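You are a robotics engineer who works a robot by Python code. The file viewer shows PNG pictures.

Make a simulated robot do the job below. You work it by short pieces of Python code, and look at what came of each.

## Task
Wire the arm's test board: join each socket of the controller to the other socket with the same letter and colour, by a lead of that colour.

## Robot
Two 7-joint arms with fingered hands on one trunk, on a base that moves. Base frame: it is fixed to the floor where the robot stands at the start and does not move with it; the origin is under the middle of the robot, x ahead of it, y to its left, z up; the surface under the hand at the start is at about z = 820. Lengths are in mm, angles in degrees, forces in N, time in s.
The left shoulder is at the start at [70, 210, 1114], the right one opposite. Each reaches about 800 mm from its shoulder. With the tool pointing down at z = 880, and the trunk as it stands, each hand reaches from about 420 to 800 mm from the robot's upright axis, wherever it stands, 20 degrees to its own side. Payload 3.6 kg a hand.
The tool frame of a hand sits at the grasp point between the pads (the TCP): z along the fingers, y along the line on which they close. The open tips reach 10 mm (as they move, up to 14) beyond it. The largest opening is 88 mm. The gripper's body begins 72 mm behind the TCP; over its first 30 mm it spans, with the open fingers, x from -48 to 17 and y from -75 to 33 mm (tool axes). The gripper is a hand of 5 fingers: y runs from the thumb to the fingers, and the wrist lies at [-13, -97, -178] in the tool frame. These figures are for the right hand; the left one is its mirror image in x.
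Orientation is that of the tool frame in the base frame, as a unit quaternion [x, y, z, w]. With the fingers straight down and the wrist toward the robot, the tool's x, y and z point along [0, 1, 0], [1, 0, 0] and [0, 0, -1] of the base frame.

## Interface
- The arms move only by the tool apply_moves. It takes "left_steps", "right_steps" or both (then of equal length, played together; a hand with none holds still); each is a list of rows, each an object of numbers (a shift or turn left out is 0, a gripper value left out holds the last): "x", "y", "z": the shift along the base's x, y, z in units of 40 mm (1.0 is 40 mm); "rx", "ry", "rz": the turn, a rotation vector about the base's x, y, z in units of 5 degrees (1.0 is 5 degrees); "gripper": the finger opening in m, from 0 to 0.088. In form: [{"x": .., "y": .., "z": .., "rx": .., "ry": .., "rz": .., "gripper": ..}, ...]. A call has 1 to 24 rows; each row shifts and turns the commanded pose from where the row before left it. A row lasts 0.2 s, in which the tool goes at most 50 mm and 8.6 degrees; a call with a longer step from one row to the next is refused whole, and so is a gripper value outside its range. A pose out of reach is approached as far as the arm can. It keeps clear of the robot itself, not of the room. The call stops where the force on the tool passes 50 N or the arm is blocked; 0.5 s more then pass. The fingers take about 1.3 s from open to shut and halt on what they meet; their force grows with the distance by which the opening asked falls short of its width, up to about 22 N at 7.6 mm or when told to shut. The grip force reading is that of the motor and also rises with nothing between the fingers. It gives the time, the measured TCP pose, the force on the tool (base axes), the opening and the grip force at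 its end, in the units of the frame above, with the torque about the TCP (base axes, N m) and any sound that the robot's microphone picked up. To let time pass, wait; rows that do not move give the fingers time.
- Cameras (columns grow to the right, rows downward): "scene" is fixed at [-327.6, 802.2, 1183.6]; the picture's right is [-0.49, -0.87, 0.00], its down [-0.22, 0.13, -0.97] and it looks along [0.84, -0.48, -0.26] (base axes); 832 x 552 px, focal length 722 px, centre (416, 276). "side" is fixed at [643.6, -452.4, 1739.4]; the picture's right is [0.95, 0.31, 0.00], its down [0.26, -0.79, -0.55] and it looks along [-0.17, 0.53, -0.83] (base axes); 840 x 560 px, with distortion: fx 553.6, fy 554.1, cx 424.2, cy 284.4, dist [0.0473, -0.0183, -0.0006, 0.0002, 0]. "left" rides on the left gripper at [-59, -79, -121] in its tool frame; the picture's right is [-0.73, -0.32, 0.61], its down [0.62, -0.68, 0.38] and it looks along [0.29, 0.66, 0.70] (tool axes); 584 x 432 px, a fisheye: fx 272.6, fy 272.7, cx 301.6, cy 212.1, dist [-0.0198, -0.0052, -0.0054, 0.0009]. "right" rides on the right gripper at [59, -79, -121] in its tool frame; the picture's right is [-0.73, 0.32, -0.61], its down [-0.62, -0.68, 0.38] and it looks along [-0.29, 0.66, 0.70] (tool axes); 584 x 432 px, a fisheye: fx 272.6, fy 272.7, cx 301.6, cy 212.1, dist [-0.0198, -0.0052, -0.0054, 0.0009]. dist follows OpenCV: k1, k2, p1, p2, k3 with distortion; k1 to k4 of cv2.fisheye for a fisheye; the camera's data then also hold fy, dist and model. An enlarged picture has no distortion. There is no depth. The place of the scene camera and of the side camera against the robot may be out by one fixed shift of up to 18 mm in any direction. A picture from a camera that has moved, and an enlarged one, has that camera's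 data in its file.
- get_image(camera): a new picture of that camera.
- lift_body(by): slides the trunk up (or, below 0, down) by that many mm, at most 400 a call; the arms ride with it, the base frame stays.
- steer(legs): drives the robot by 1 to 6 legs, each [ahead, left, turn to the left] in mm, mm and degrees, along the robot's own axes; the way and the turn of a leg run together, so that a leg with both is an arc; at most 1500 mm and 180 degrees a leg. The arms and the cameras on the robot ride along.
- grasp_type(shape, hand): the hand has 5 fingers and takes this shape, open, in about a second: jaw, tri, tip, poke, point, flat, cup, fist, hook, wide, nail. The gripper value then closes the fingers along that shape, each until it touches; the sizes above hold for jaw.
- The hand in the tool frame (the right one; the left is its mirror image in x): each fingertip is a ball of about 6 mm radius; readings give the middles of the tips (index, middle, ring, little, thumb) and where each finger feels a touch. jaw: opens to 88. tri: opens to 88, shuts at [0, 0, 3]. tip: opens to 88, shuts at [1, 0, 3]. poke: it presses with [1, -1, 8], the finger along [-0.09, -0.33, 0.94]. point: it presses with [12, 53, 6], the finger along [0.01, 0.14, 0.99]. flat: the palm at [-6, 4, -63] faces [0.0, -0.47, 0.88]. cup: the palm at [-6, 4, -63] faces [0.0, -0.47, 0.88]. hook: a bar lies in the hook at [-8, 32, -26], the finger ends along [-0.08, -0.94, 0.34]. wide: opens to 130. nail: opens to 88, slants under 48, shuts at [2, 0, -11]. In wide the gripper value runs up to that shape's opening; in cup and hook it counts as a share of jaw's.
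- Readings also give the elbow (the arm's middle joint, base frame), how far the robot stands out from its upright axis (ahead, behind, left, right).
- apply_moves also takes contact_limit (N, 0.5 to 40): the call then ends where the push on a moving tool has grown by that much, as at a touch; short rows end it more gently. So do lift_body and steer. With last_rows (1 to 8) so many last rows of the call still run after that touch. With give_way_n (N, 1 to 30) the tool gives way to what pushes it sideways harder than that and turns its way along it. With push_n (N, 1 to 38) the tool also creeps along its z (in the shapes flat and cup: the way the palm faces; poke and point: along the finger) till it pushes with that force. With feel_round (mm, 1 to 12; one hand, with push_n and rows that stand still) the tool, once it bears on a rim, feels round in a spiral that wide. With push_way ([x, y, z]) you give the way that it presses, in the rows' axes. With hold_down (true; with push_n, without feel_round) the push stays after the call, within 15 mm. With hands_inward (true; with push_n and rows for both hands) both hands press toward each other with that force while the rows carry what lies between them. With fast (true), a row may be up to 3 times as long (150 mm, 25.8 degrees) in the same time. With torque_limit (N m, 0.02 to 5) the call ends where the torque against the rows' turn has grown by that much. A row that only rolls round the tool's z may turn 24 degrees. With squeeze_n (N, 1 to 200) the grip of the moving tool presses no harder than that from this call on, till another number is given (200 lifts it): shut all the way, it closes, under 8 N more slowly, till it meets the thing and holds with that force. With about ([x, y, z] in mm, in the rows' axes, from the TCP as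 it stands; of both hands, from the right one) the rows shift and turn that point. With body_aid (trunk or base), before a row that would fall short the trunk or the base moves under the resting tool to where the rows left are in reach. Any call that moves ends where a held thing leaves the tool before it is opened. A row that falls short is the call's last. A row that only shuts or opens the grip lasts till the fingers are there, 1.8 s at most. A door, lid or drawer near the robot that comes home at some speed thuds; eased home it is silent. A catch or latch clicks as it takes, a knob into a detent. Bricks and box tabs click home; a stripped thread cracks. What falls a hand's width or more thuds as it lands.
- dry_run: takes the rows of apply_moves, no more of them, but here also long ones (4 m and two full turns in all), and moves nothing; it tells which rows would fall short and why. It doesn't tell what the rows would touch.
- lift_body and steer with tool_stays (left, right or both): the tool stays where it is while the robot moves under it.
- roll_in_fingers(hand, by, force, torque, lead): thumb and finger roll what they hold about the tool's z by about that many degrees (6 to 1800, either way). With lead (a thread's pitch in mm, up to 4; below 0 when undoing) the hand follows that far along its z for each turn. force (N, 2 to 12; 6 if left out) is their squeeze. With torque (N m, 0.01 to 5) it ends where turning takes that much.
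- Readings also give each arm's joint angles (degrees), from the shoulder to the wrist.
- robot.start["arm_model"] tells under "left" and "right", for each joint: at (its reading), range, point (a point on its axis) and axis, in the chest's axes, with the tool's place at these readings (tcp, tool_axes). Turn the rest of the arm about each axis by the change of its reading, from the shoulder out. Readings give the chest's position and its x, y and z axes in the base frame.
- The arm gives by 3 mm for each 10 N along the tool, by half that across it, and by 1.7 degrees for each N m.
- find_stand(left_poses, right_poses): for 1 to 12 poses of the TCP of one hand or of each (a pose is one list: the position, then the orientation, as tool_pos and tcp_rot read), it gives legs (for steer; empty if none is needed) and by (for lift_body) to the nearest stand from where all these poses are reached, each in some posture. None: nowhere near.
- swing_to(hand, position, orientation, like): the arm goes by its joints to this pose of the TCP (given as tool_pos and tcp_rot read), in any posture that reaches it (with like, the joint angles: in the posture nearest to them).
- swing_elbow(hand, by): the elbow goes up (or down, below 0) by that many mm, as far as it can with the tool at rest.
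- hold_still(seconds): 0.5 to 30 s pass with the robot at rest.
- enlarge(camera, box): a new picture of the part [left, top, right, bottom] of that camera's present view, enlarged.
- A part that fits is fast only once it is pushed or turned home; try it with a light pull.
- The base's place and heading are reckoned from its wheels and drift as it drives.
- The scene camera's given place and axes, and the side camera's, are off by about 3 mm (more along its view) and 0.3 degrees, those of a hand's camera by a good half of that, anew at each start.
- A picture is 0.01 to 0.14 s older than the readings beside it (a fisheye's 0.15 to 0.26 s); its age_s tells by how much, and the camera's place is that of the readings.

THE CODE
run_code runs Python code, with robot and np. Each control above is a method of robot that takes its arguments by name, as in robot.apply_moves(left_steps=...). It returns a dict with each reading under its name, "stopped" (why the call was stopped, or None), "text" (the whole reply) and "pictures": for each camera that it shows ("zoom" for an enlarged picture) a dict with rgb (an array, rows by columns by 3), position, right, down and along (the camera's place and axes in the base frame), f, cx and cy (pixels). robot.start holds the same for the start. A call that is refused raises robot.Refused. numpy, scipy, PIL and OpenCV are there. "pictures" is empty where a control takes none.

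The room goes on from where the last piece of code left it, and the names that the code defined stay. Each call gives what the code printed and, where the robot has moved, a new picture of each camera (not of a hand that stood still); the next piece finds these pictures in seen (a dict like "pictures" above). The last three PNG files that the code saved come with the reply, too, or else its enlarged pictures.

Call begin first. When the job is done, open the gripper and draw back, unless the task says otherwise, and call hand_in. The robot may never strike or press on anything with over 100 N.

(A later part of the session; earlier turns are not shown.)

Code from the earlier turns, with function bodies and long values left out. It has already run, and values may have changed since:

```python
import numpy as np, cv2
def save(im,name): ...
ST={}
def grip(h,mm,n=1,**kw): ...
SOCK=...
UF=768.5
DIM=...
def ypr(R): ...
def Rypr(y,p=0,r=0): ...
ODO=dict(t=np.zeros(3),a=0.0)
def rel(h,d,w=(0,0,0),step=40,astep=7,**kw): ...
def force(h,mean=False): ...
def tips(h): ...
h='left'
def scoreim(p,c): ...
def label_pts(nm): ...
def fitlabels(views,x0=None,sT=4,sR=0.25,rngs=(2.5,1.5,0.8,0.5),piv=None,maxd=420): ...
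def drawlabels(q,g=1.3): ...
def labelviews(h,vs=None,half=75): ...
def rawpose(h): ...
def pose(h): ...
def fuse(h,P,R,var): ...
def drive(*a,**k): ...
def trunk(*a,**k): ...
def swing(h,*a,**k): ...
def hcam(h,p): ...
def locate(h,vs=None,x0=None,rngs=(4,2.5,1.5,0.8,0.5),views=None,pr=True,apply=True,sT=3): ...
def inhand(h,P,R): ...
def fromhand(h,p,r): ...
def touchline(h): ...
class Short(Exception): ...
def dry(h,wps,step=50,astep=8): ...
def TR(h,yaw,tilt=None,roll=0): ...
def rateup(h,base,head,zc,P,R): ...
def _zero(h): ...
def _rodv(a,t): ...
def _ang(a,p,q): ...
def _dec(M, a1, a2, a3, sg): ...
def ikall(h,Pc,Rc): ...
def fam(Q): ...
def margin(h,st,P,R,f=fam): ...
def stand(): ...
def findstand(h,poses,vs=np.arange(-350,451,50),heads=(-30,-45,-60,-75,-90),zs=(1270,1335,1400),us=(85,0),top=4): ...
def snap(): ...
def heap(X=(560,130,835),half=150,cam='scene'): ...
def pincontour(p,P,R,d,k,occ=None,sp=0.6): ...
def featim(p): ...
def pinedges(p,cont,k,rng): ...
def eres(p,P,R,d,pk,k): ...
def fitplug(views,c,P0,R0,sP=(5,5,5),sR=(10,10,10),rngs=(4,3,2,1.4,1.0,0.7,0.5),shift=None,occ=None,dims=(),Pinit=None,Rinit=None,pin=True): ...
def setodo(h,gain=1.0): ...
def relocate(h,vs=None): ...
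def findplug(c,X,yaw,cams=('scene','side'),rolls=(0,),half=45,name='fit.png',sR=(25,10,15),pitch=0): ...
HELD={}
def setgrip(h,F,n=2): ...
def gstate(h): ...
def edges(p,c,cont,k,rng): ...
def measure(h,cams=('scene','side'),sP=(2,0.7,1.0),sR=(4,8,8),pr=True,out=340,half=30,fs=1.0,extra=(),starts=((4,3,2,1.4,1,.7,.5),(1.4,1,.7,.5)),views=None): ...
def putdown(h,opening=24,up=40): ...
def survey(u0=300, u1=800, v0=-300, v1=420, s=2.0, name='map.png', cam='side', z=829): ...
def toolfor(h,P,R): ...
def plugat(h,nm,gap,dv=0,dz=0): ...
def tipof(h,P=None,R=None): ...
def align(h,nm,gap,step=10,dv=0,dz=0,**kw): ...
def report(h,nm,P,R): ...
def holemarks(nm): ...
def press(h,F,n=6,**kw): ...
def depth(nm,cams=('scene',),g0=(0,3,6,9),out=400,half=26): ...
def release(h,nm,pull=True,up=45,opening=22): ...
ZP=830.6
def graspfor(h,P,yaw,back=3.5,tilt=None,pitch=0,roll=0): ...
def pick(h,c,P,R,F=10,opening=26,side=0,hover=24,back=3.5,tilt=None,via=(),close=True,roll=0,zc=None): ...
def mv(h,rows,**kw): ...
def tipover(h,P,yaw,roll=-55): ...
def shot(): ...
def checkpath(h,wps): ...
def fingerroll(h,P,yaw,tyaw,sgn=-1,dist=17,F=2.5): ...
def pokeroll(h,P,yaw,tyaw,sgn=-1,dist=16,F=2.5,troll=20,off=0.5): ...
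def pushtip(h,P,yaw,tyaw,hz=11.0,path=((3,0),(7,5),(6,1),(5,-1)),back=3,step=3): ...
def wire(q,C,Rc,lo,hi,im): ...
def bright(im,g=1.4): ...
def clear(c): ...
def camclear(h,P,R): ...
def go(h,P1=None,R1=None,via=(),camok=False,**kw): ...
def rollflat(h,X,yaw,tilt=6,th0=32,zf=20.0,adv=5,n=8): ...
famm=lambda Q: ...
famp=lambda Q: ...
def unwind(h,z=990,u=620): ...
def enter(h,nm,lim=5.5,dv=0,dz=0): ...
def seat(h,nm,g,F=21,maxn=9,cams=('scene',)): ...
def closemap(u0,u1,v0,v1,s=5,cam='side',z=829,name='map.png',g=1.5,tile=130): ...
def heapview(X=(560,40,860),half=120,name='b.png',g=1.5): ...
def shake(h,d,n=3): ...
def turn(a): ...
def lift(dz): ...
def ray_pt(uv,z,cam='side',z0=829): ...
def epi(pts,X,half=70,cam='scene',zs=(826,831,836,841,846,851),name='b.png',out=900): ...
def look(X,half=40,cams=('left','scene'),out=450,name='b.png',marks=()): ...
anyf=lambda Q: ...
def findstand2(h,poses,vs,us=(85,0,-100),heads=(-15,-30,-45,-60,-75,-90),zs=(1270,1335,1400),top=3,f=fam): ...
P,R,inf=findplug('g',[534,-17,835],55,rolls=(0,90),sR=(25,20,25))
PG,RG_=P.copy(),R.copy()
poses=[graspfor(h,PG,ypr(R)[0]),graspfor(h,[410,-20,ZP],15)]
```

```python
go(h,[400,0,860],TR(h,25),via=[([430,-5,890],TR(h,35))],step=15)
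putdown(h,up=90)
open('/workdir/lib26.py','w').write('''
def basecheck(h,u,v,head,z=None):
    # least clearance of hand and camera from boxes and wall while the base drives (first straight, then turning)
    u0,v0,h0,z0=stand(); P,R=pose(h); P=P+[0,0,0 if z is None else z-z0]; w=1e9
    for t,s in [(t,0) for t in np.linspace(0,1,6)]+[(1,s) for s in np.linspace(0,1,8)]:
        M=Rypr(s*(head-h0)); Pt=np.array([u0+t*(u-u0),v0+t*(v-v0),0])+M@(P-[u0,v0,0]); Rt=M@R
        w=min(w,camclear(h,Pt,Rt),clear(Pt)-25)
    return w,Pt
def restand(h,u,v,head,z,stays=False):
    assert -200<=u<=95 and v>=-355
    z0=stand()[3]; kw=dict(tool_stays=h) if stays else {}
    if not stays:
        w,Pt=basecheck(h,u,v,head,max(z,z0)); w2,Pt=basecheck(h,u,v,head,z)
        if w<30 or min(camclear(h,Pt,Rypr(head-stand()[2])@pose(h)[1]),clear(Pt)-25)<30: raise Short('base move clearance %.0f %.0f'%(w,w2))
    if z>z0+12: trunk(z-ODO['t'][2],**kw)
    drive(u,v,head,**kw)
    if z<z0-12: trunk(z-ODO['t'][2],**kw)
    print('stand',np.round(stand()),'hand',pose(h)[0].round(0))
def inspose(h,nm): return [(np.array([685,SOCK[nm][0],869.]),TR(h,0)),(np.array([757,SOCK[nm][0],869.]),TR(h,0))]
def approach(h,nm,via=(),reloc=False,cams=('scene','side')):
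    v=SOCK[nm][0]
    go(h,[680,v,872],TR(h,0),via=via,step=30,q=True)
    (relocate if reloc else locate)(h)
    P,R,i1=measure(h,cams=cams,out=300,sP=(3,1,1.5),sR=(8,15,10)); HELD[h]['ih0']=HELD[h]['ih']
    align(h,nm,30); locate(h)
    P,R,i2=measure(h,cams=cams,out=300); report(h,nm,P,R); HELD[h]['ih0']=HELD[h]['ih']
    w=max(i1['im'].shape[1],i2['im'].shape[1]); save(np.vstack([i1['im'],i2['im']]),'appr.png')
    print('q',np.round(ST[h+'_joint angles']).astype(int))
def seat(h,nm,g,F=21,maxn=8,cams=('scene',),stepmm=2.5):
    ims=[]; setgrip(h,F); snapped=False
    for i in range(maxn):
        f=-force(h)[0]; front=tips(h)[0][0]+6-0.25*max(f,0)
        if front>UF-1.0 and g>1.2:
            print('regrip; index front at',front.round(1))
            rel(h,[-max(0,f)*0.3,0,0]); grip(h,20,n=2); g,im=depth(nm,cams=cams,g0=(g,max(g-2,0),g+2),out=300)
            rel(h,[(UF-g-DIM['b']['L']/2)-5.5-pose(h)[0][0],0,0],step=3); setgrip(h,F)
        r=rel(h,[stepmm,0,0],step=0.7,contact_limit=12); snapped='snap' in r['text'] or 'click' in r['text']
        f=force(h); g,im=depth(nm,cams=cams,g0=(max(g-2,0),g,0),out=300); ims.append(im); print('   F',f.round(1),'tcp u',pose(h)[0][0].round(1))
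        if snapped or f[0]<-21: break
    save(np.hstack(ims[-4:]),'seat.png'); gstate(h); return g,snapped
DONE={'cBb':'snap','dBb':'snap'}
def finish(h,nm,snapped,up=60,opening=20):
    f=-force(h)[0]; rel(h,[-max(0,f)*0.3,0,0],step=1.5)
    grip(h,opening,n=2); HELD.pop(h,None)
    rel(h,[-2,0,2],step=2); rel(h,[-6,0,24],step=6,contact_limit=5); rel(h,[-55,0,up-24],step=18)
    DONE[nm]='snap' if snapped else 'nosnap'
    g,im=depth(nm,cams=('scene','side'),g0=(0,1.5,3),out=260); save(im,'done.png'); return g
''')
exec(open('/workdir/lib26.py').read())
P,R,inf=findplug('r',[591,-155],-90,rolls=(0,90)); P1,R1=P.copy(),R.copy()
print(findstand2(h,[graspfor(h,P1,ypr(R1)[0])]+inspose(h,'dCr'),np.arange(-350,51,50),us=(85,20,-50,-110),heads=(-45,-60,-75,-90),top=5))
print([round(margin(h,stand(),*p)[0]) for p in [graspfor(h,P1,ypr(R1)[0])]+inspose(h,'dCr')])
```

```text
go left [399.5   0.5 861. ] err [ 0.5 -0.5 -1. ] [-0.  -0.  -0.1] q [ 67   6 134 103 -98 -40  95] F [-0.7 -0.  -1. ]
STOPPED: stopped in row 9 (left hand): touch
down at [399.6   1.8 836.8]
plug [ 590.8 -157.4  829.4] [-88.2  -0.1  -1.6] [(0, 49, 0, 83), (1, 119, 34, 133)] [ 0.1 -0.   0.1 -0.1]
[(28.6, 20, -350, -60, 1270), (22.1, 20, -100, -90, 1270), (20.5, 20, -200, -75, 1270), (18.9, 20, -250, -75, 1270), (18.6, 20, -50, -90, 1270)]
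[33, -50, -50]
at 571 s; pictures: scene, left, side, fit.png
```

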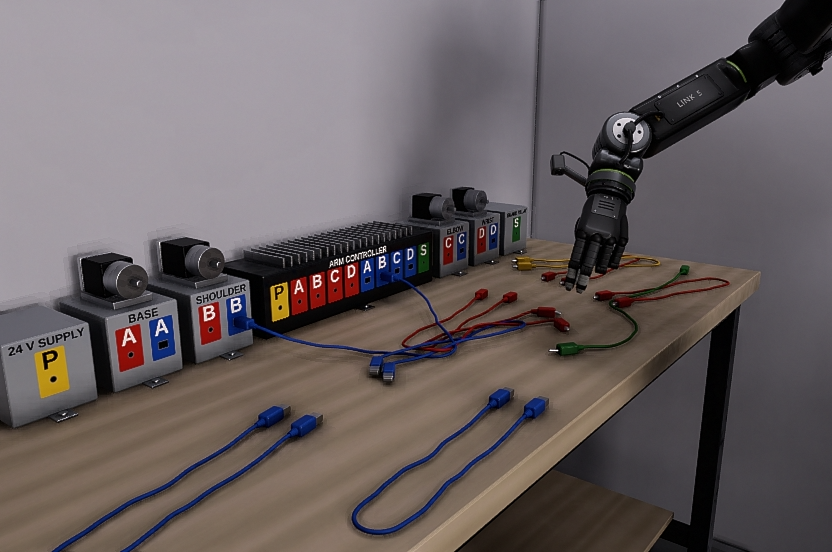

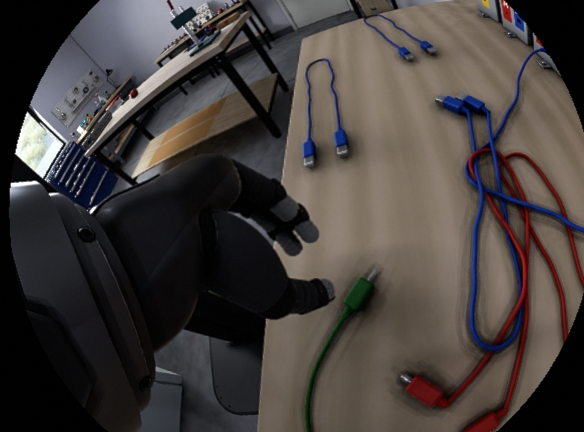

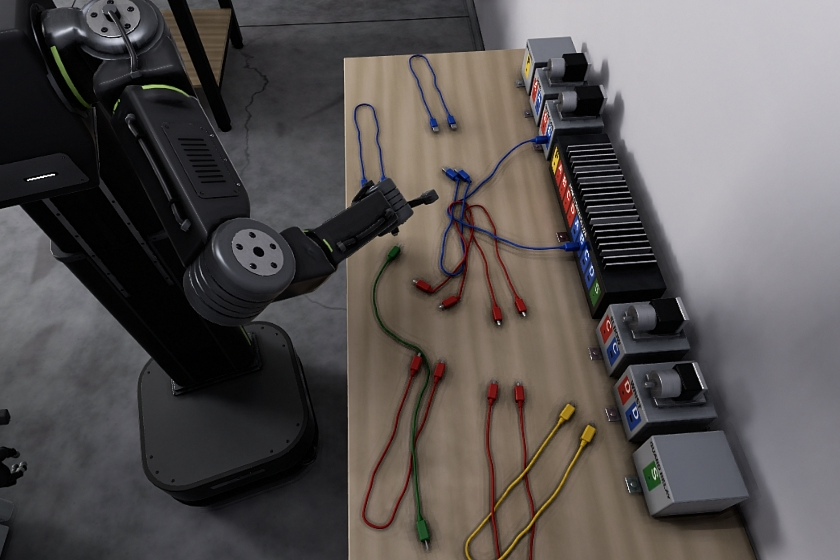

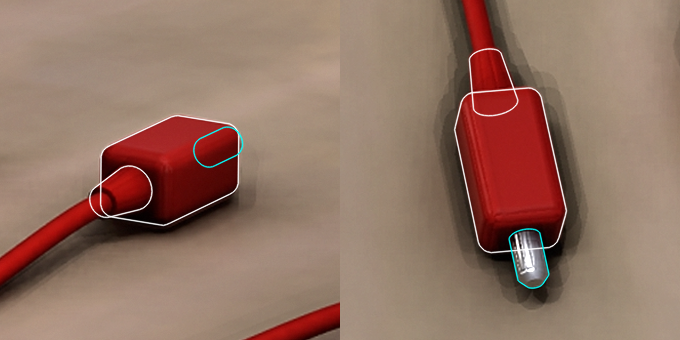

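```python
P,R,inf=findplug('r',[637,-141],-82,rolls=(0,90)); P2,R2=P.copy(),R.copy()
ps=[graspfor(h,P1,ypr(R1)[0]),graspfor(h,P2,ypr(R2)[0])]+inspose(h,'dCr')+inspose(h,'cCr')
print(findstand2(h,ps,np.arange(-350,1,50),us=(85,50,20,-10),heads=(-50,-60,-70,-80,-90),zs=(1230,1270,1335),top=6))
print(findstand2(h,ps[1:2]+inspose(h,'cCr'),np.arange(-350,101,50),us=(85,50,20,-10),heads=(-50,-60,-70,-80,-90),zs=(1270,1335),top=4))
```

```text
plug [ 638.3 -142.9  829.4] [-79.4   0.1  -1.2] [(0, 57, 0, 85), (1, 122, 35, 133)] [ 0.2 -0.   0.1 -0.1]
[(23.1, 20, -50, -90, 1230), (23.0, 20, -250, -70, 1230), (22.8, 20, -300, -60, 1230), (22.2, 20, -150, -80, 1230), (22.0, -10, -150, -80, 1230), (21.5, 50, -350, -60, 1230)]
[(26.9, -10, 0, -80, 1270), (26.4, -10, 50, -80, 1270), (26.0, 20, 100, -90, 1270), (24.8, 20, 50, -90, 1270)]
at 571 s; pictures: fit.png
```

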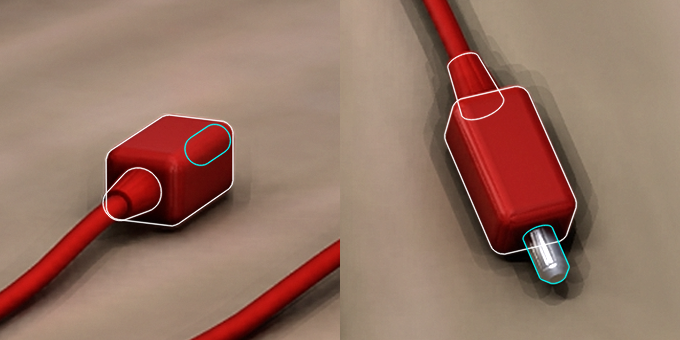

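```python
go(h,[500,0,1040],TR(h,0))
restand(h,20,-130,-80,1245)
go(h,[660,-130,915],TR(h,-15)); relocate(h)
pick(h,'r',P2,R2,F=11,opening=25,back=4.5,via=[([640,-140,890],TR(h,-60))])
rel(h,[0,5,30],step=8); gstate(h)
```

```text
go left [ 501.3    0.5 1040.4] err [-1.3 -0.5 -0.4] [-0.1 -0.  -0.1] q [ 87  11 112 117 -98 -37  51] F [-0.6  0.   0.6]
drive None [  15.9 -118.7  -80.3]
trunk None 1241.5
stand [  16. -119.  -80. 1245.] hand [ 627. -146.  955.]
go left [ 659.2 -129.1  914.7] err [ 0.8 -0.9  0.3] [ 0.  -0.  -0.1] q [ 84  19 118 111 -82 -30  30] F [0.1 0.2 0.4]
locate [ 2.84  1.13 -0.27 -0.02  0.23  0.41] {'n': 199, 'tot': 367, 'med': 0.067, 'labs': ['cAb', 'cBb', 'cCb', 'cDb', 'cS', 'dCb', 'dCr'], 'sd': array([0.09, 0.18, 0.17, 0.09, 0.07, 0.05])}
hover fit [0.  1.3 0.1] [-80.    1.   -2.3] [(0, 94, 32, 109)]
STOPPED: stopped in row 7 (left hand): touch
touch z 835.8 ['left_touch: [-, [10.1, 16.7, 10.0], -, -, -]']
low fit [-0.1  0.3  0.6] [(0, 102, 32, 138)]
t 585.9 w 11.5 F 10.8 [[-8.3, 12.0, 3.2], [8.2, 11.5, 3.2], [0.7, -10.1, 2.4]] ['[[-7.5, 8.8, 2.7], [8.3, 8.9, 3.4], -, -, [0.2, -6.0, 2.3]]']
t 587.3 w 11.7 F 10.2 [[-7.2, 12.1, 2.6], [6.5, 12.2, 2.8], [0.1, -10.9, 1.9]] ['[[-6.8, 8.2, 1.9], [7.3, 8.2, 3.0], -, -, [-0.2, -6.5, 2.0]]']
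at 587 s; pictures: scene, right, left, side, fit.png
```

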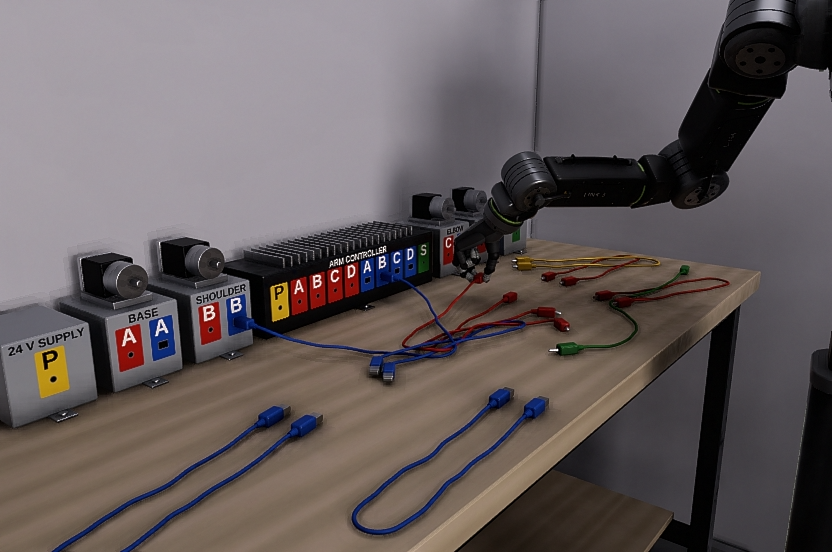

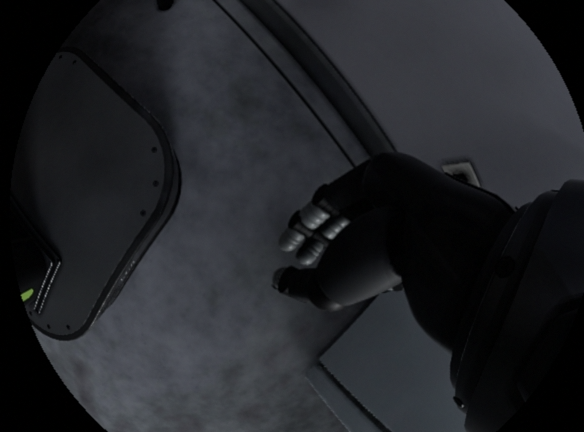

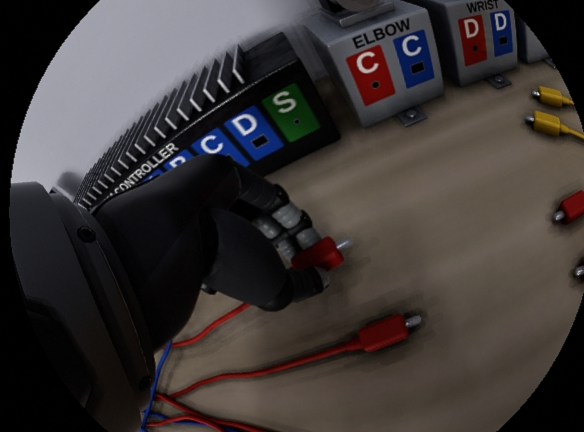

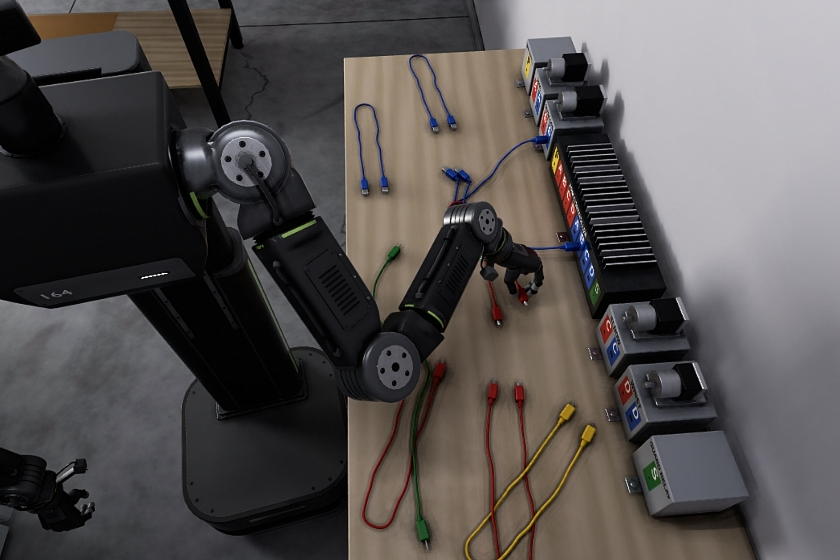

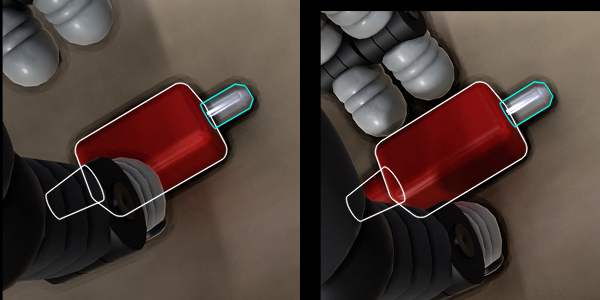

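```python
nm='cCr'
approach(h,nm,via=[([640,-80,930],TR(h,-50)),([650,30,930],TR(h,-10))])
```

```text
locate [ 0.02 -0.97 -0.37  0.03 -0.08 -0.17] {'n': 203, 'tot': 310, 'med': 0.045, 'labs': ['cAb', 'cAr', 'cBb', 'cBr', 'cCb', 'cCr', 'cDr', 'cP'], 'sd': array([0.05, 0.1 , 0.14, 0.09, 0.07, 0.03])}
held [684.8  75.3 866.5] [-0.1 -0.1 -5.8] | in hand [ 4.   1.  -4.9] [ 0.1 -0.3 -5.8] [(0, 79, 19, 106), (1, 51, 11, 110), (2, 15, 9, 137)] sd [0.1 0.4 0.5 1.6 0.4 0.3] [ 0.2 -0.9  0.3 -0.3]
locate [0.13 1.02 0.81 0.06 0.07 0.06] {'n': 171, 'tot': 316, 'med': 0.034, 'labs': ['cAb', 'cAr', 'cBb', 'cBr', 'cCr', 'cDr', 'cP'], 'sd': array([0.04, 0.06, 0.27, 0.13, 0.08, 0.03])}
held [715.4  78.6 864.8] [ 0.4 -0.5 -7.3] | in hand [ 3.9  1.1 -5. ] [ 0.5 -0.7 -7.4] [(0, 84, 28, 104), (1, 46, 9, 107), (2, 25, 16, 134)] sd [0.1 0.3 0.4 1.5 0.4 0.3] [ 0.  -0.5 -0.   0.1]
   tip - socket [-29.89   1.46   0.61] ypr [ 0.4 -0.5 -7.3]
q [ 58  50 131  83 -83 -36  38]
at 592 s; pictures: scene, left, side, appr.png
```

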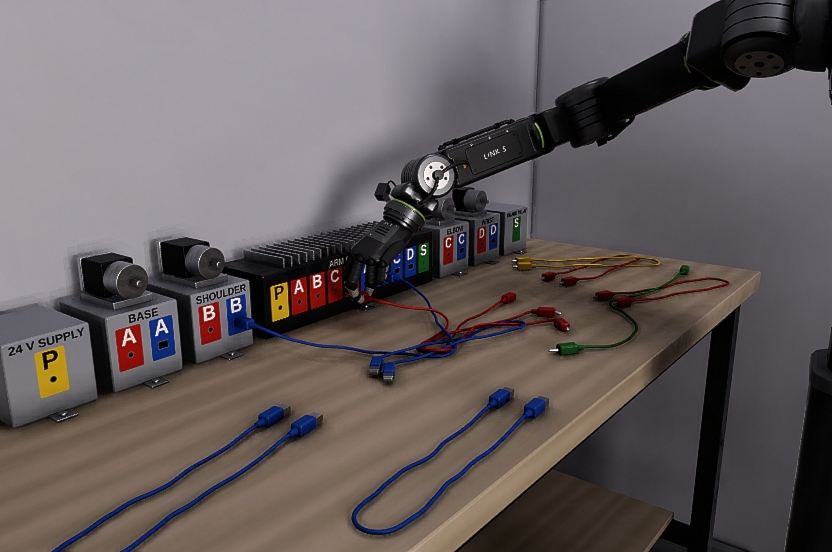

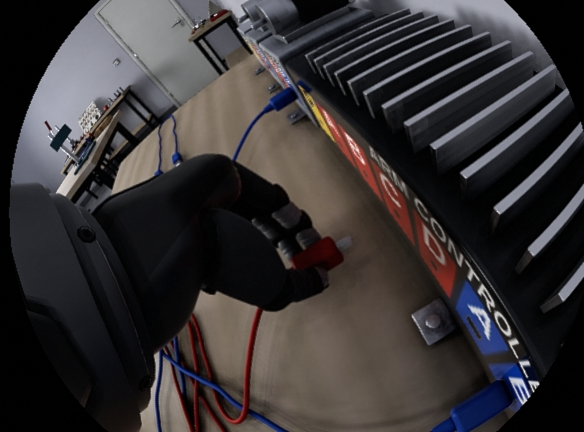

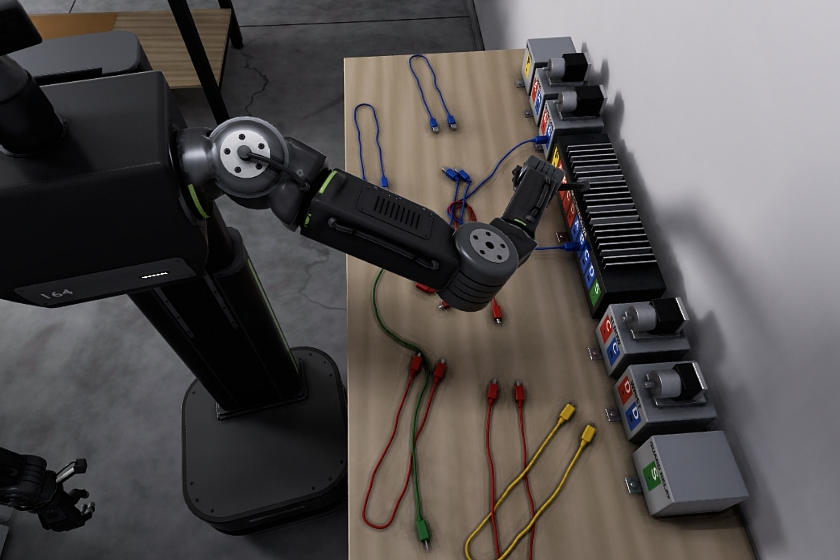

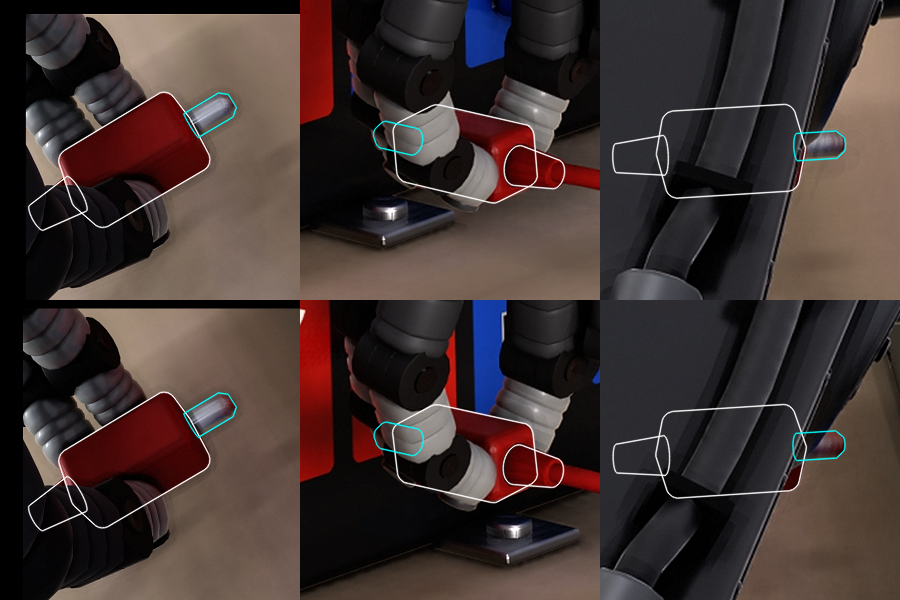

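```python
g=enter(h,nm)
```

```text
held [742.3  77.7 863.2] [ 0.4 -1.6 -7.3] | in hand [ 4.   1.3 -5.9] [ 0.8 -2.3 -7.4] [(0, 89, 34, 105), (1, 36, 9, 106)] sd [0.1 0.4 0.4 1.8 0.3 0.3] [-0.2 -1.3]
   tip - socket [-2.99  0.52 -1.48] ypr [ 0.4 -1.6 -7.3]
STOPPED: stopped in row 12 (left hand): touch
moved [ 7.2  1.6 -0.2] F [-2.6  0.1  0.5]
held [748.8  78.8 863.7] [-0.9  3.  -6.8] | in hand [ 3.3  0.9 -5.2] [-0.4  2.1 -6.7] [(0, 63, 10, 80), (1, 30, 0, 88)] sd [0.1 0.4 0.5 1.7 0.5 0.5] [-1.5 -0.3]
   tip - socket [3.46 1.14 0.86] ypr [-0.9  3.  -6.8]
cCr gap 6.16 off [ 0.1 -0.2] [-1.1  2.4  3.9] [(0, 23, 0, 92)]
at 597 s; pictures: scene, left, side, held.png
```

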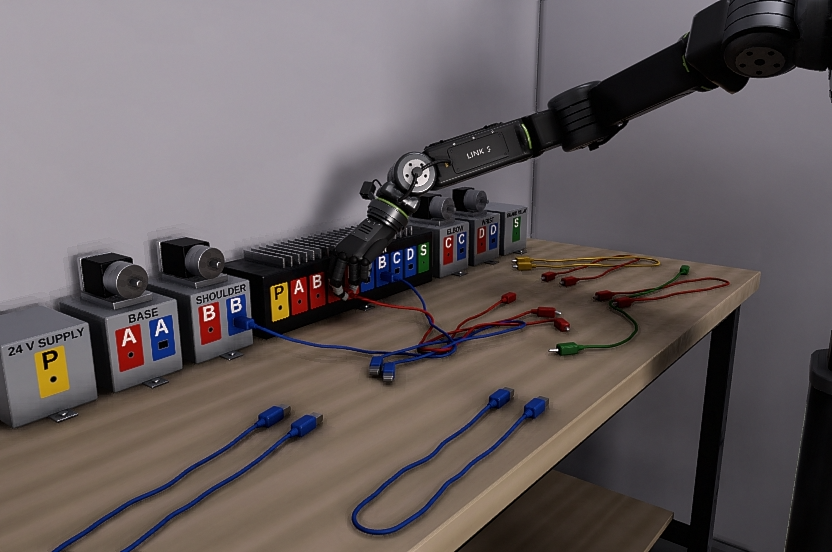

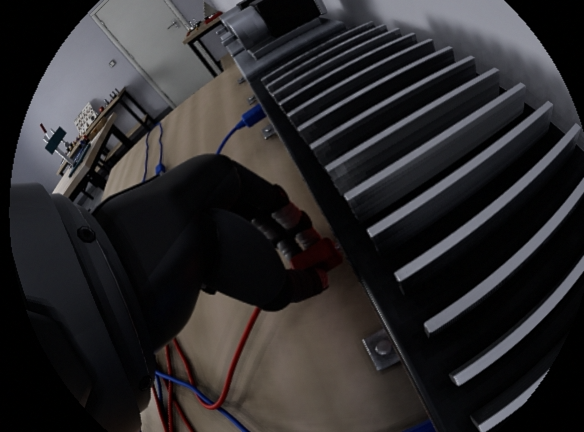

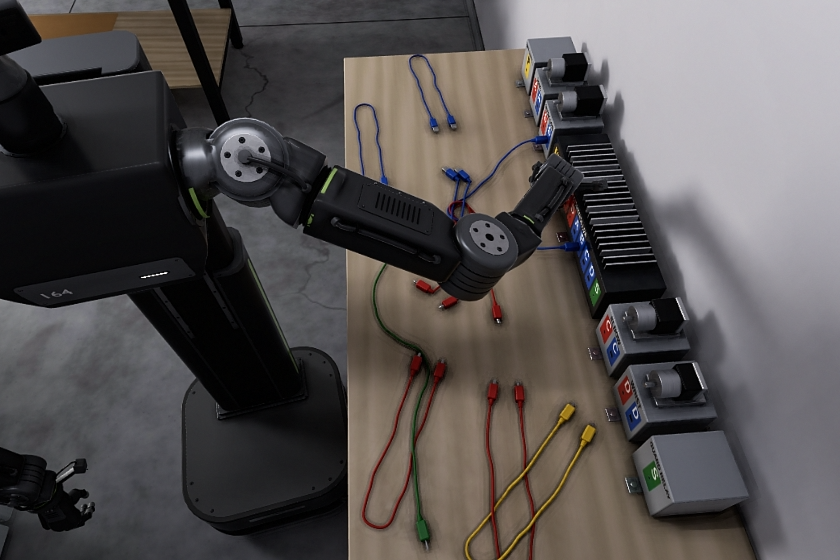

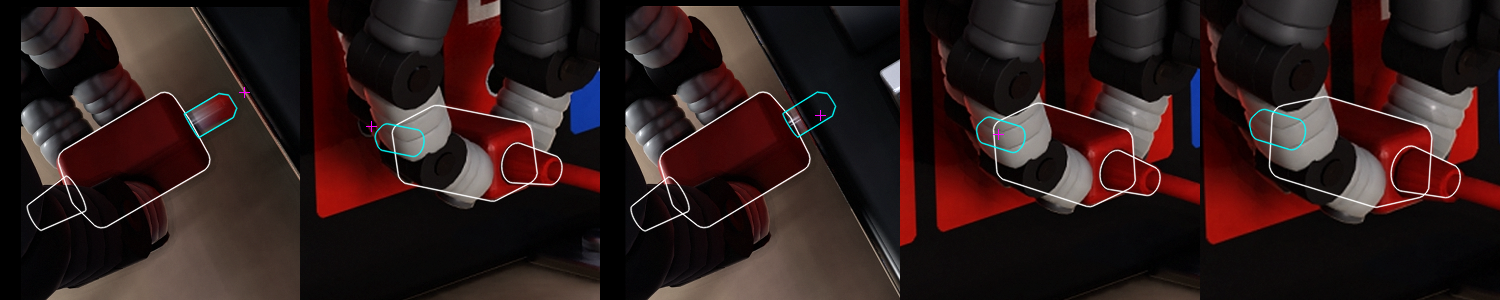

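```python
g,sn=seat(h,nm,g)
```

```text
cCr gap 5.48 off [ 0.2 -0.6] [-0.9  2.7 -4.5] [(0, 25, 0, 88)]
   F [-7.7  1.8  0.1] tcp u 746.6
cCr gap 6.42 off [ 0.1 -0.3] [-0.6  2.  -6.1] [(0, 33, 0, 88)]
   F [-7.7  0.   0.9] tcp u 748.3
cCr gap 5.83 off [-0.  0.] [-0.2  0.8 -7. ] [(0, 35, 0, 88)]
   F [-11.    0.7   1.1] tcp u 750.1
  >> heard: snap
cCr gap 2.33 off [ 0.1 -0.1] [-0.4  1.5 -7. ] [(0, 34, 0, 88)]
   F [-8.8  1.   1.4] tcp u 752.5
t 602.2 w 10.2 F 20.9 [[-3.5, 11.0, 3.2], [8.1, 10.9, 3.0], [0.1, -9.9, 2.0]] ['[[-4.6, 8.1, 2.9], [7.4, 8.1, 3.6], -, -, [1.2, -7.1, 2.0]]']
at 602 s; pictures: scene, left, side, seat.png
```

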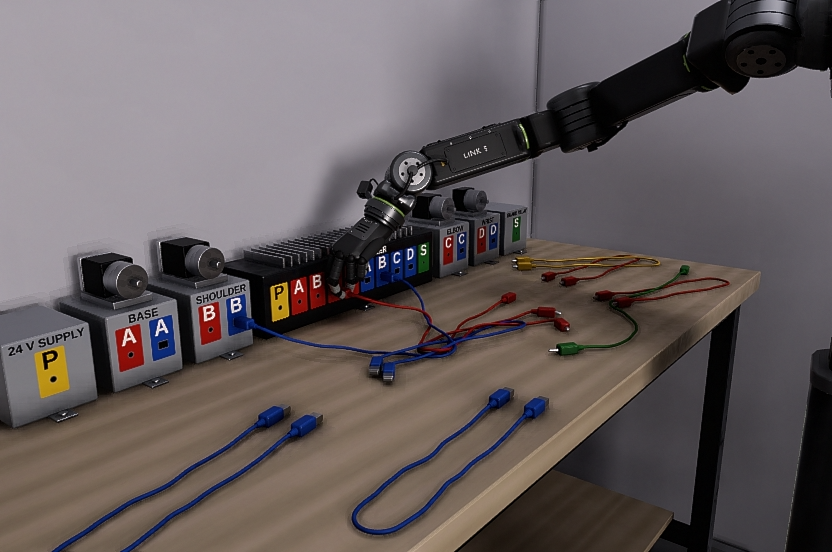

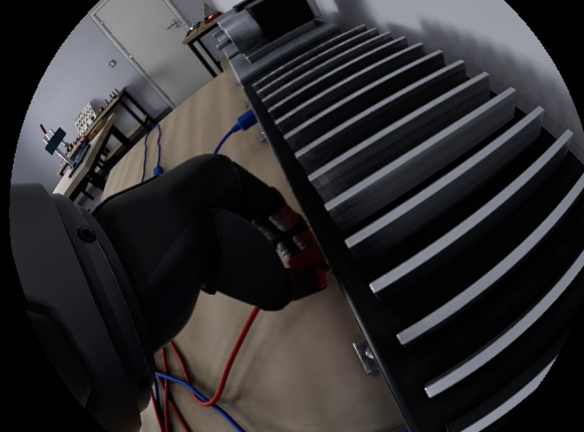

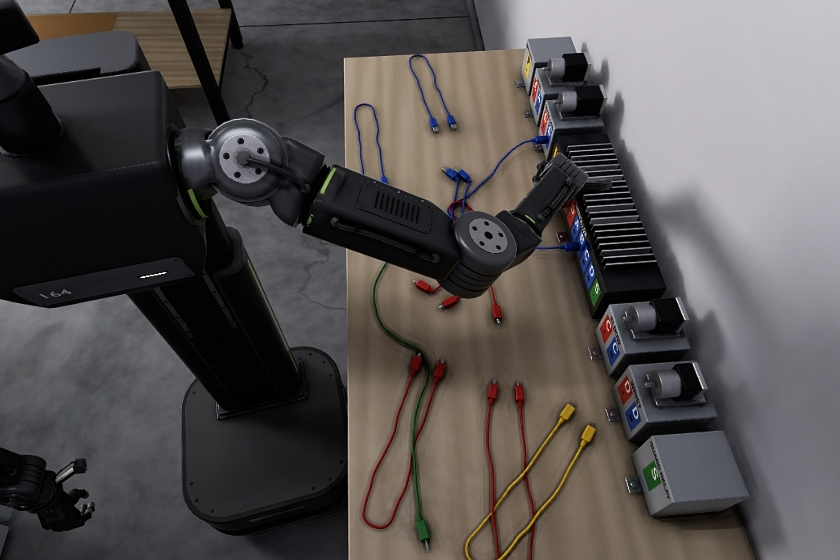

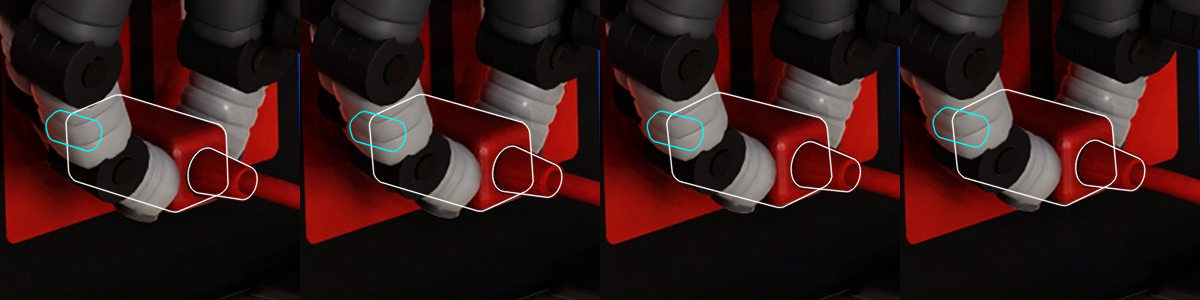

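```python
for i in range(3):
    r=rel(h,[2,0,0],step=0.7,contact_limit=10); f=force(h); g,im=depth(nm,g0=(0,1.5,3),out=300); print(f.round(1),pose(h)[0].round(1))
    if f[0]<-13.5: break
finish(h,nm,True)
```

```text
cCr gap 1.15 off [ 0.1 -0.2] [-0.6  1.8 -6.7] [(0, 34, 0, 88)]
[-9.9  0.8  1.3] [754.2  77.4 869.4]
cCr gap 0.59 off [ 0. -0.] [-0.4  1.  -6.6] [(0, 33, 0, 88)]
[-11.4   0.6   1.8] [755.7  77.6 869.7]
cCr gap 0.47 off [-0.1  0.1] [-0.1  0.4 -6.8] [(0, 33, 0, 88)]
[-16.7   0.1   1. ] [757.4  77.7 869.8]
cCr gap 0.45 off [0.1 0. ] [-0.1  0.1 -2.8] [(0, 13, 0, 90), (1, 52, 0, 102)]
at 613 s; pictures: scene, left, side, done.png
```

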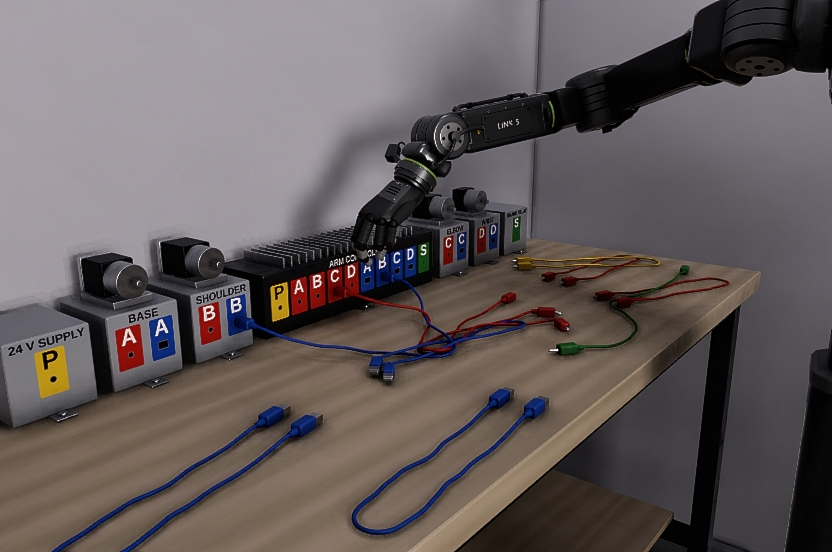

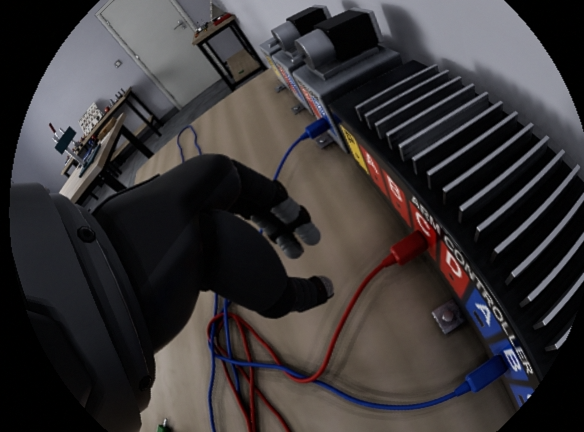

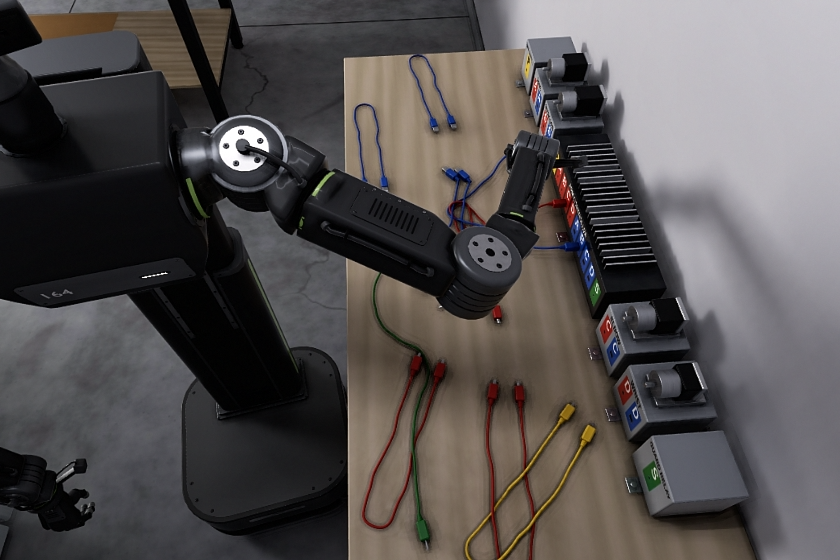

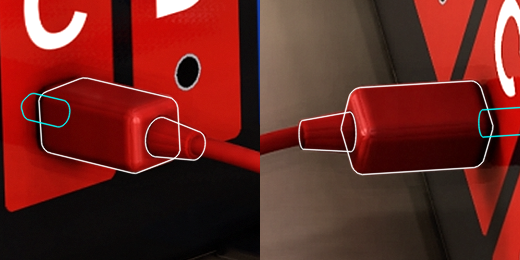

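```python
open('/workdir/lib27.py','w').write('''
def seat(h,nm,g,F=21,maxn=12,cams=('scene',),stepmm=2.5):
    ims=[]; setgrip(h,F); snapped=False; regr=0; gs=[g]
    for i in range(maxn):
        f=-force(h)[0]; front=tips(h)[0][0]+6-0.25*max(f,0)
        if front>UF-1.0 and (g>1.0 or not snapped) and regr<2:
            print('regrip; index front at',front.round(1)); regr+=1
            rel(h,[-max(0,f)*0.3,0,0]); grip(h,20,n=2); g,im=depth(nm,cams=cams,g0=(g,max(g-2,0),g+2),out=300)
            rel(h,[(UF-g-DIM['b']['L']/2)-5.5-pose(h)[0][0],0,0],step=3); setgrip(h,F)
        r=rel(h,[stepmm if f<13 else 1.5,0,0],step=0.7,contact_limit=12); snapped|='snap' in r['text'] or 'click' in r['text']
        f=force(h); g,im=depth(nm,cams=cams,g0=(max(g-2,0),g,0),out=300); ims.append(im); gs.append(g); print('   F',f.round(1),'tcp u',pose(h)[0][0].round(1))
        if (snapped and f[0]<-15) or f[0]<-21 or np.hypot(f[1],f[2])>9: break
    save(np.hstack(ims[-4:]),'seat.png'); return g,snapped
_depth=depth
def depth(nm,**k):
    import io,contextlib
    b=io.StringIO()
    with contextlib.redirect_stdout(b): r=_depth(nm,**k)
    print(b.getvalue().strip(),end='  ' if len(k.get('cams',('a',)))==1 else '\\n'); return r
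def plugin(h,nm,cams=('scene',),**kw):
    g=enter(h,nm,**kw); print()
    if g>DIM[SOCK[nm][1]]['Lp']-2: print('NOT ENTERED'); return g,False
    g,sn=seat(h,nm,g,cams=cams)
    if sn: finish(h,nm,sn)
    else: print('NO SNAP')
    return g,sn
''')
exec(open('/workdir/lib27.py').read())
P,R,inf=findplug('r',[591,-157],-88,rolls=(0,90),cams=('scene',))
pick(h,'r',P1,R1,F=11,opening=25,back=4.5,via=[([640,-50,930],TR(h,-30)),([600,-150,900],TR(h,-70))])
rel(h,[0,5,30],step=8)
nm='dCr'; approach(h,nm,via=[([630,-190,890],TR(h,-40))])
```

```text
plug [ 591.6 -154.4  828.8] [-90.5   1.1   4.6] [(0, 44, 0, 88)] [ 0. -0.]
hover fit [1.3 4.5 0. ] [-90.2   0.8  -2.3] [(0, 89, 33, 100)]
STOPPED: stopped in row 8 (left hand): touch
touch z 835.0 ['left_touch: [-, [10.5, 16.6, 9.9], -, -, -]']
low fit [0.  0.5 0.6] [(0, 108, 37, 126)]
t 622.3 w 11.1 F 11.2 [[-6.7, 12.4, 3.0], [7.6, 11.0, 4.4], [-0.4, -11.2, 1.7]] ['[[-7.9, 9.0, 2.6], [6.9, 7.6, 4.9], -, -, [-0.3, -7.3, 1.9]]']
locate [-0.7  -0.96 -0.42 -0.04  0.08 -0.21] {'n': 164, 'tot': 224, 'med': 0.03, 'labs': ['cCb', 'cDb', 'cS', 'dCb', 'dCr', 'dDr'], 'sd': array([0.05, 0.08, 0.14, 0.08, 0.07, 0.03])}
held [ 682.8 -228.6  865.5] [ 0.3 -0.2 -4.9] | in hand [ 3.6  0.1 -5.7] [ 0.7 -0.2 -5. ] [(0, 70, 20, 105), (1, 68, 20, 121)] sd [0.1 0.4 0.5 1.2 0.3 0.4] [ 0.  -0.5  0.   0. ]
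locate [ 0.41 -0.86 -0.38  0.05  0.07  0.28] {'n': 44, 'tot': 183, 'med': 0.042, 'labs': ['cCb', 'cDb', 'dCb', 'dCr', 'dDr'], 'sd': array([0.1 , 0.15, 0.56, 0.19, 0.15, 0.06])}
held [ 715.8 -228.5  863.9] [ 0.8  0.3 -5.6] | in hand [ 3.6  0.1 -5.6] [ 1.1  0.2 -5.7] [(0, 86, 32, 103), (1, 65, 19, 120), (2, 3, 3, 134)] sd [0.1 0.3 0.4 1.2 0.3 0.3] [-0.1  0.2  0.   0.8]
   tip - socket [-29.48  -0.44  -0.01] ypr [ 0.8  0.3 -5.6]
q [ 97  33 137  80   6  34 -55]
at 629 s; pictures: scene, left, side, fit.png, appr.png
```

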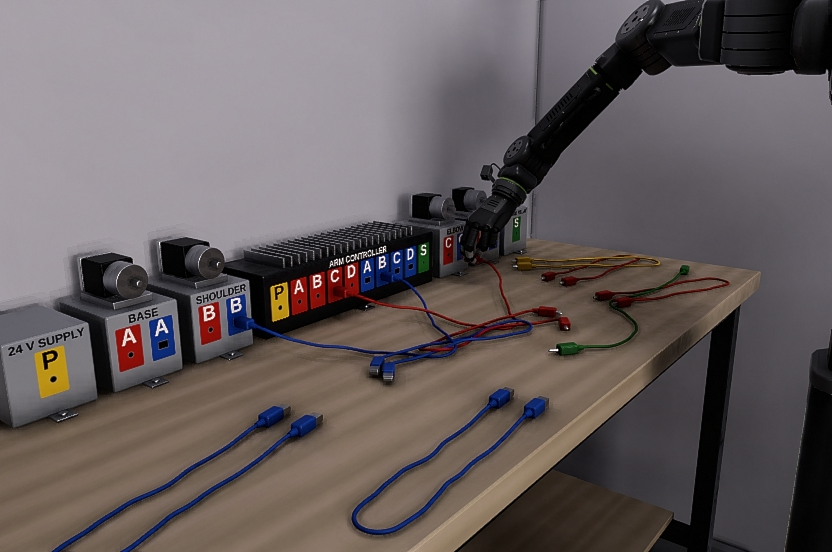

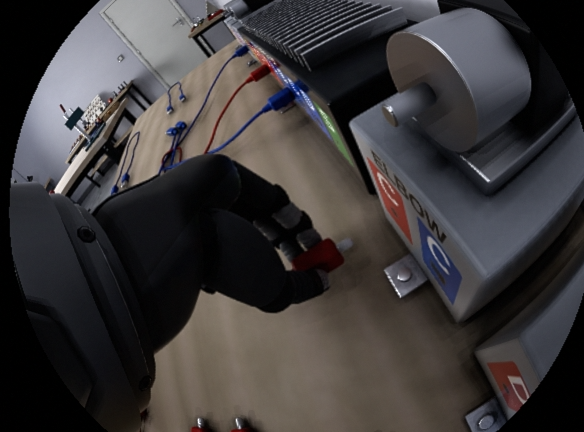

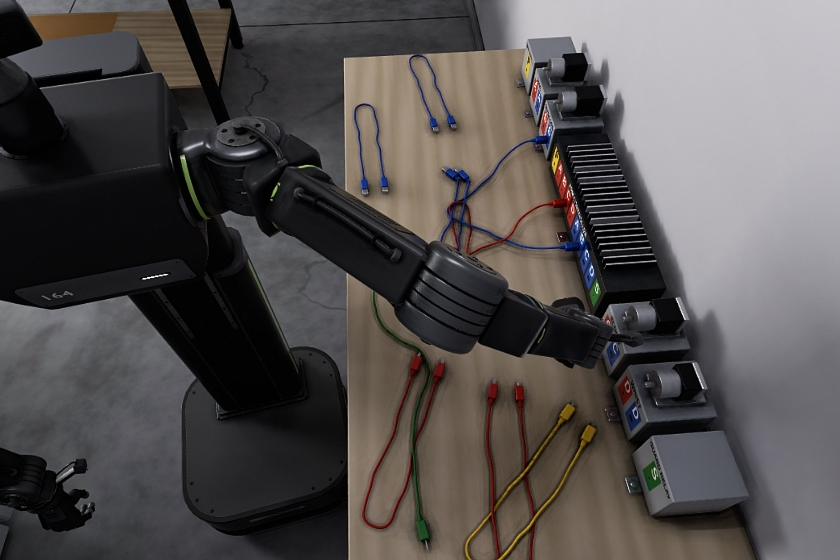

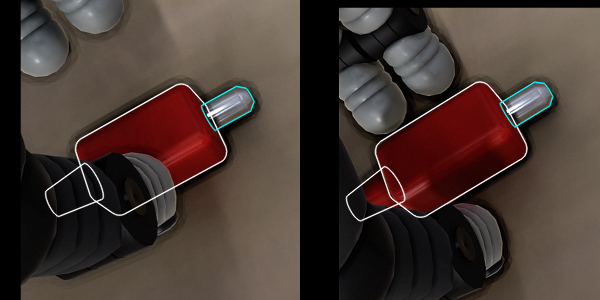

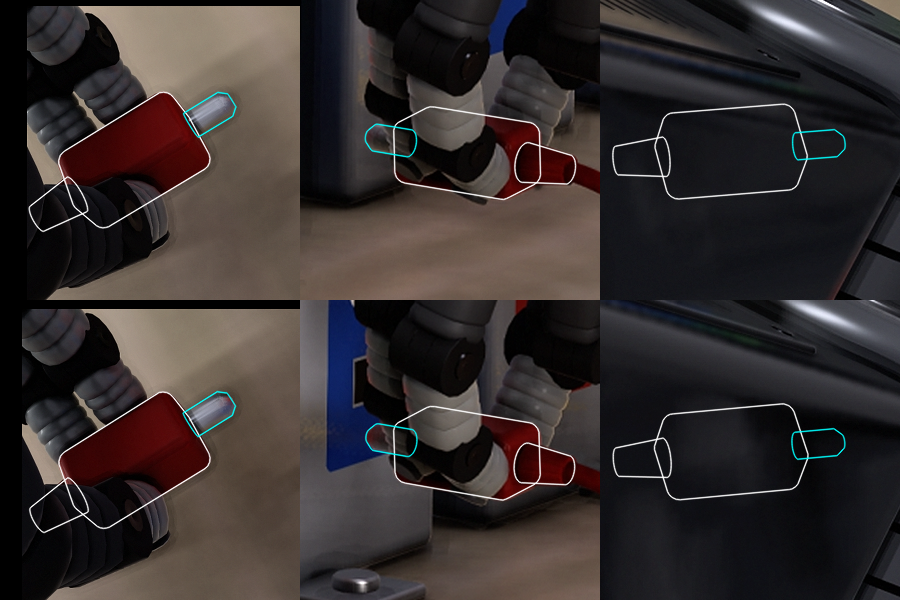

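```python
g,sn=plugin(h,nm)
```

```text
held [ 742.4 -227.5  863.9] [ 0.2  0.3 -5.8] | in hand [ 3.7  0.2 -5.7] [ 1.3  0.4 -5.8] [(0, 80, 30, 102), (1, 57, 15, 119)] sd [0.1 0.3 0.4 1.2 0.3 0.3] [ 0.6 -0.3]
   tip - socket [-2.88  0.23  0.07] ypr [ 0.2  0.3 -5.8]
STOPPED: stopped in row 15 (left hand): touch
moved [7.5 3.7 0.8] F [-1.7  1.  -0.4]
held [ 749.4 -224.2  864.8] [-1.5  0.7 -4.7] | in hand [ 3.2 -0.2 -5.7] [-0.4  0.7 -4.8] [(0, 54, 6, 83), (1, 40, 0, 95)] sd [0.2 0.4 0.5 1.4 0.6 0.6] [-2.5 -0.6]
   tip - socket [4.13 2.92 1.07] ypr [-1.5  0.7 -4.7]
dCr gap 5.96 off [ 0.1 -0.3] [-0.1  1.1 -4.5] [(0, 42, 0, 95)]  
dCr gap 4.21 off [ 0.1 -0.2] [-0.3  1.2 -3.7] [(0, 40, 0, 96)]     F [-8.   1.2 -0.5] tcp u 747.8
dCr gap 3.65 off [-0.  0.] [ 0.   0.1 -4.5] [(0, 42, 0, 96)]     F [-9.8  0.8  0.8] tcp u 749.4
dCr gap 3.51 off [-0.1  0.2] [ 0.2 -0.4 -4.7] [(0, 42, 0, 96)]     F [-12.1   0.7   0.8] tcp u 751.4
  >> heard: snap
dCr gap -0.2 off [-0.   0.1] [ 0.   0.1 -3.6] [(0, 49, 0, 96)]     F [-9.3  1.6 -0.2] tcp u 753.3
dCr gap 0.3 off [-0.1  0.3] [ 0.4 -0.6 -3.8] [(0, 44, 0, 96)]     F [-14.3   0.8   0. ] tcp u 755.8
dCr gap 0.42 off [-0.1  0.3] [ 0.3 -0.5 -4.1] [(0, 42, 0, 96)]     F [-13.    1.   -0.2] tcp u 757.0
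dCr gap 0.61 off [-0.1  0.2] [ 0.2 -0.7 -4.7] [(0, 44, 0, 96)]     F [-16.6   1.4  -0.4] tcp u 759.2
dCr gap 0.42 off [-0.   0.1] [ 0.1  0.3 -4.1] [(0, 52, 0, 96), (1, 6, 0, 102)]
at 651 s; pictures: scene, left, side, held.png, seat.png, done.png
```

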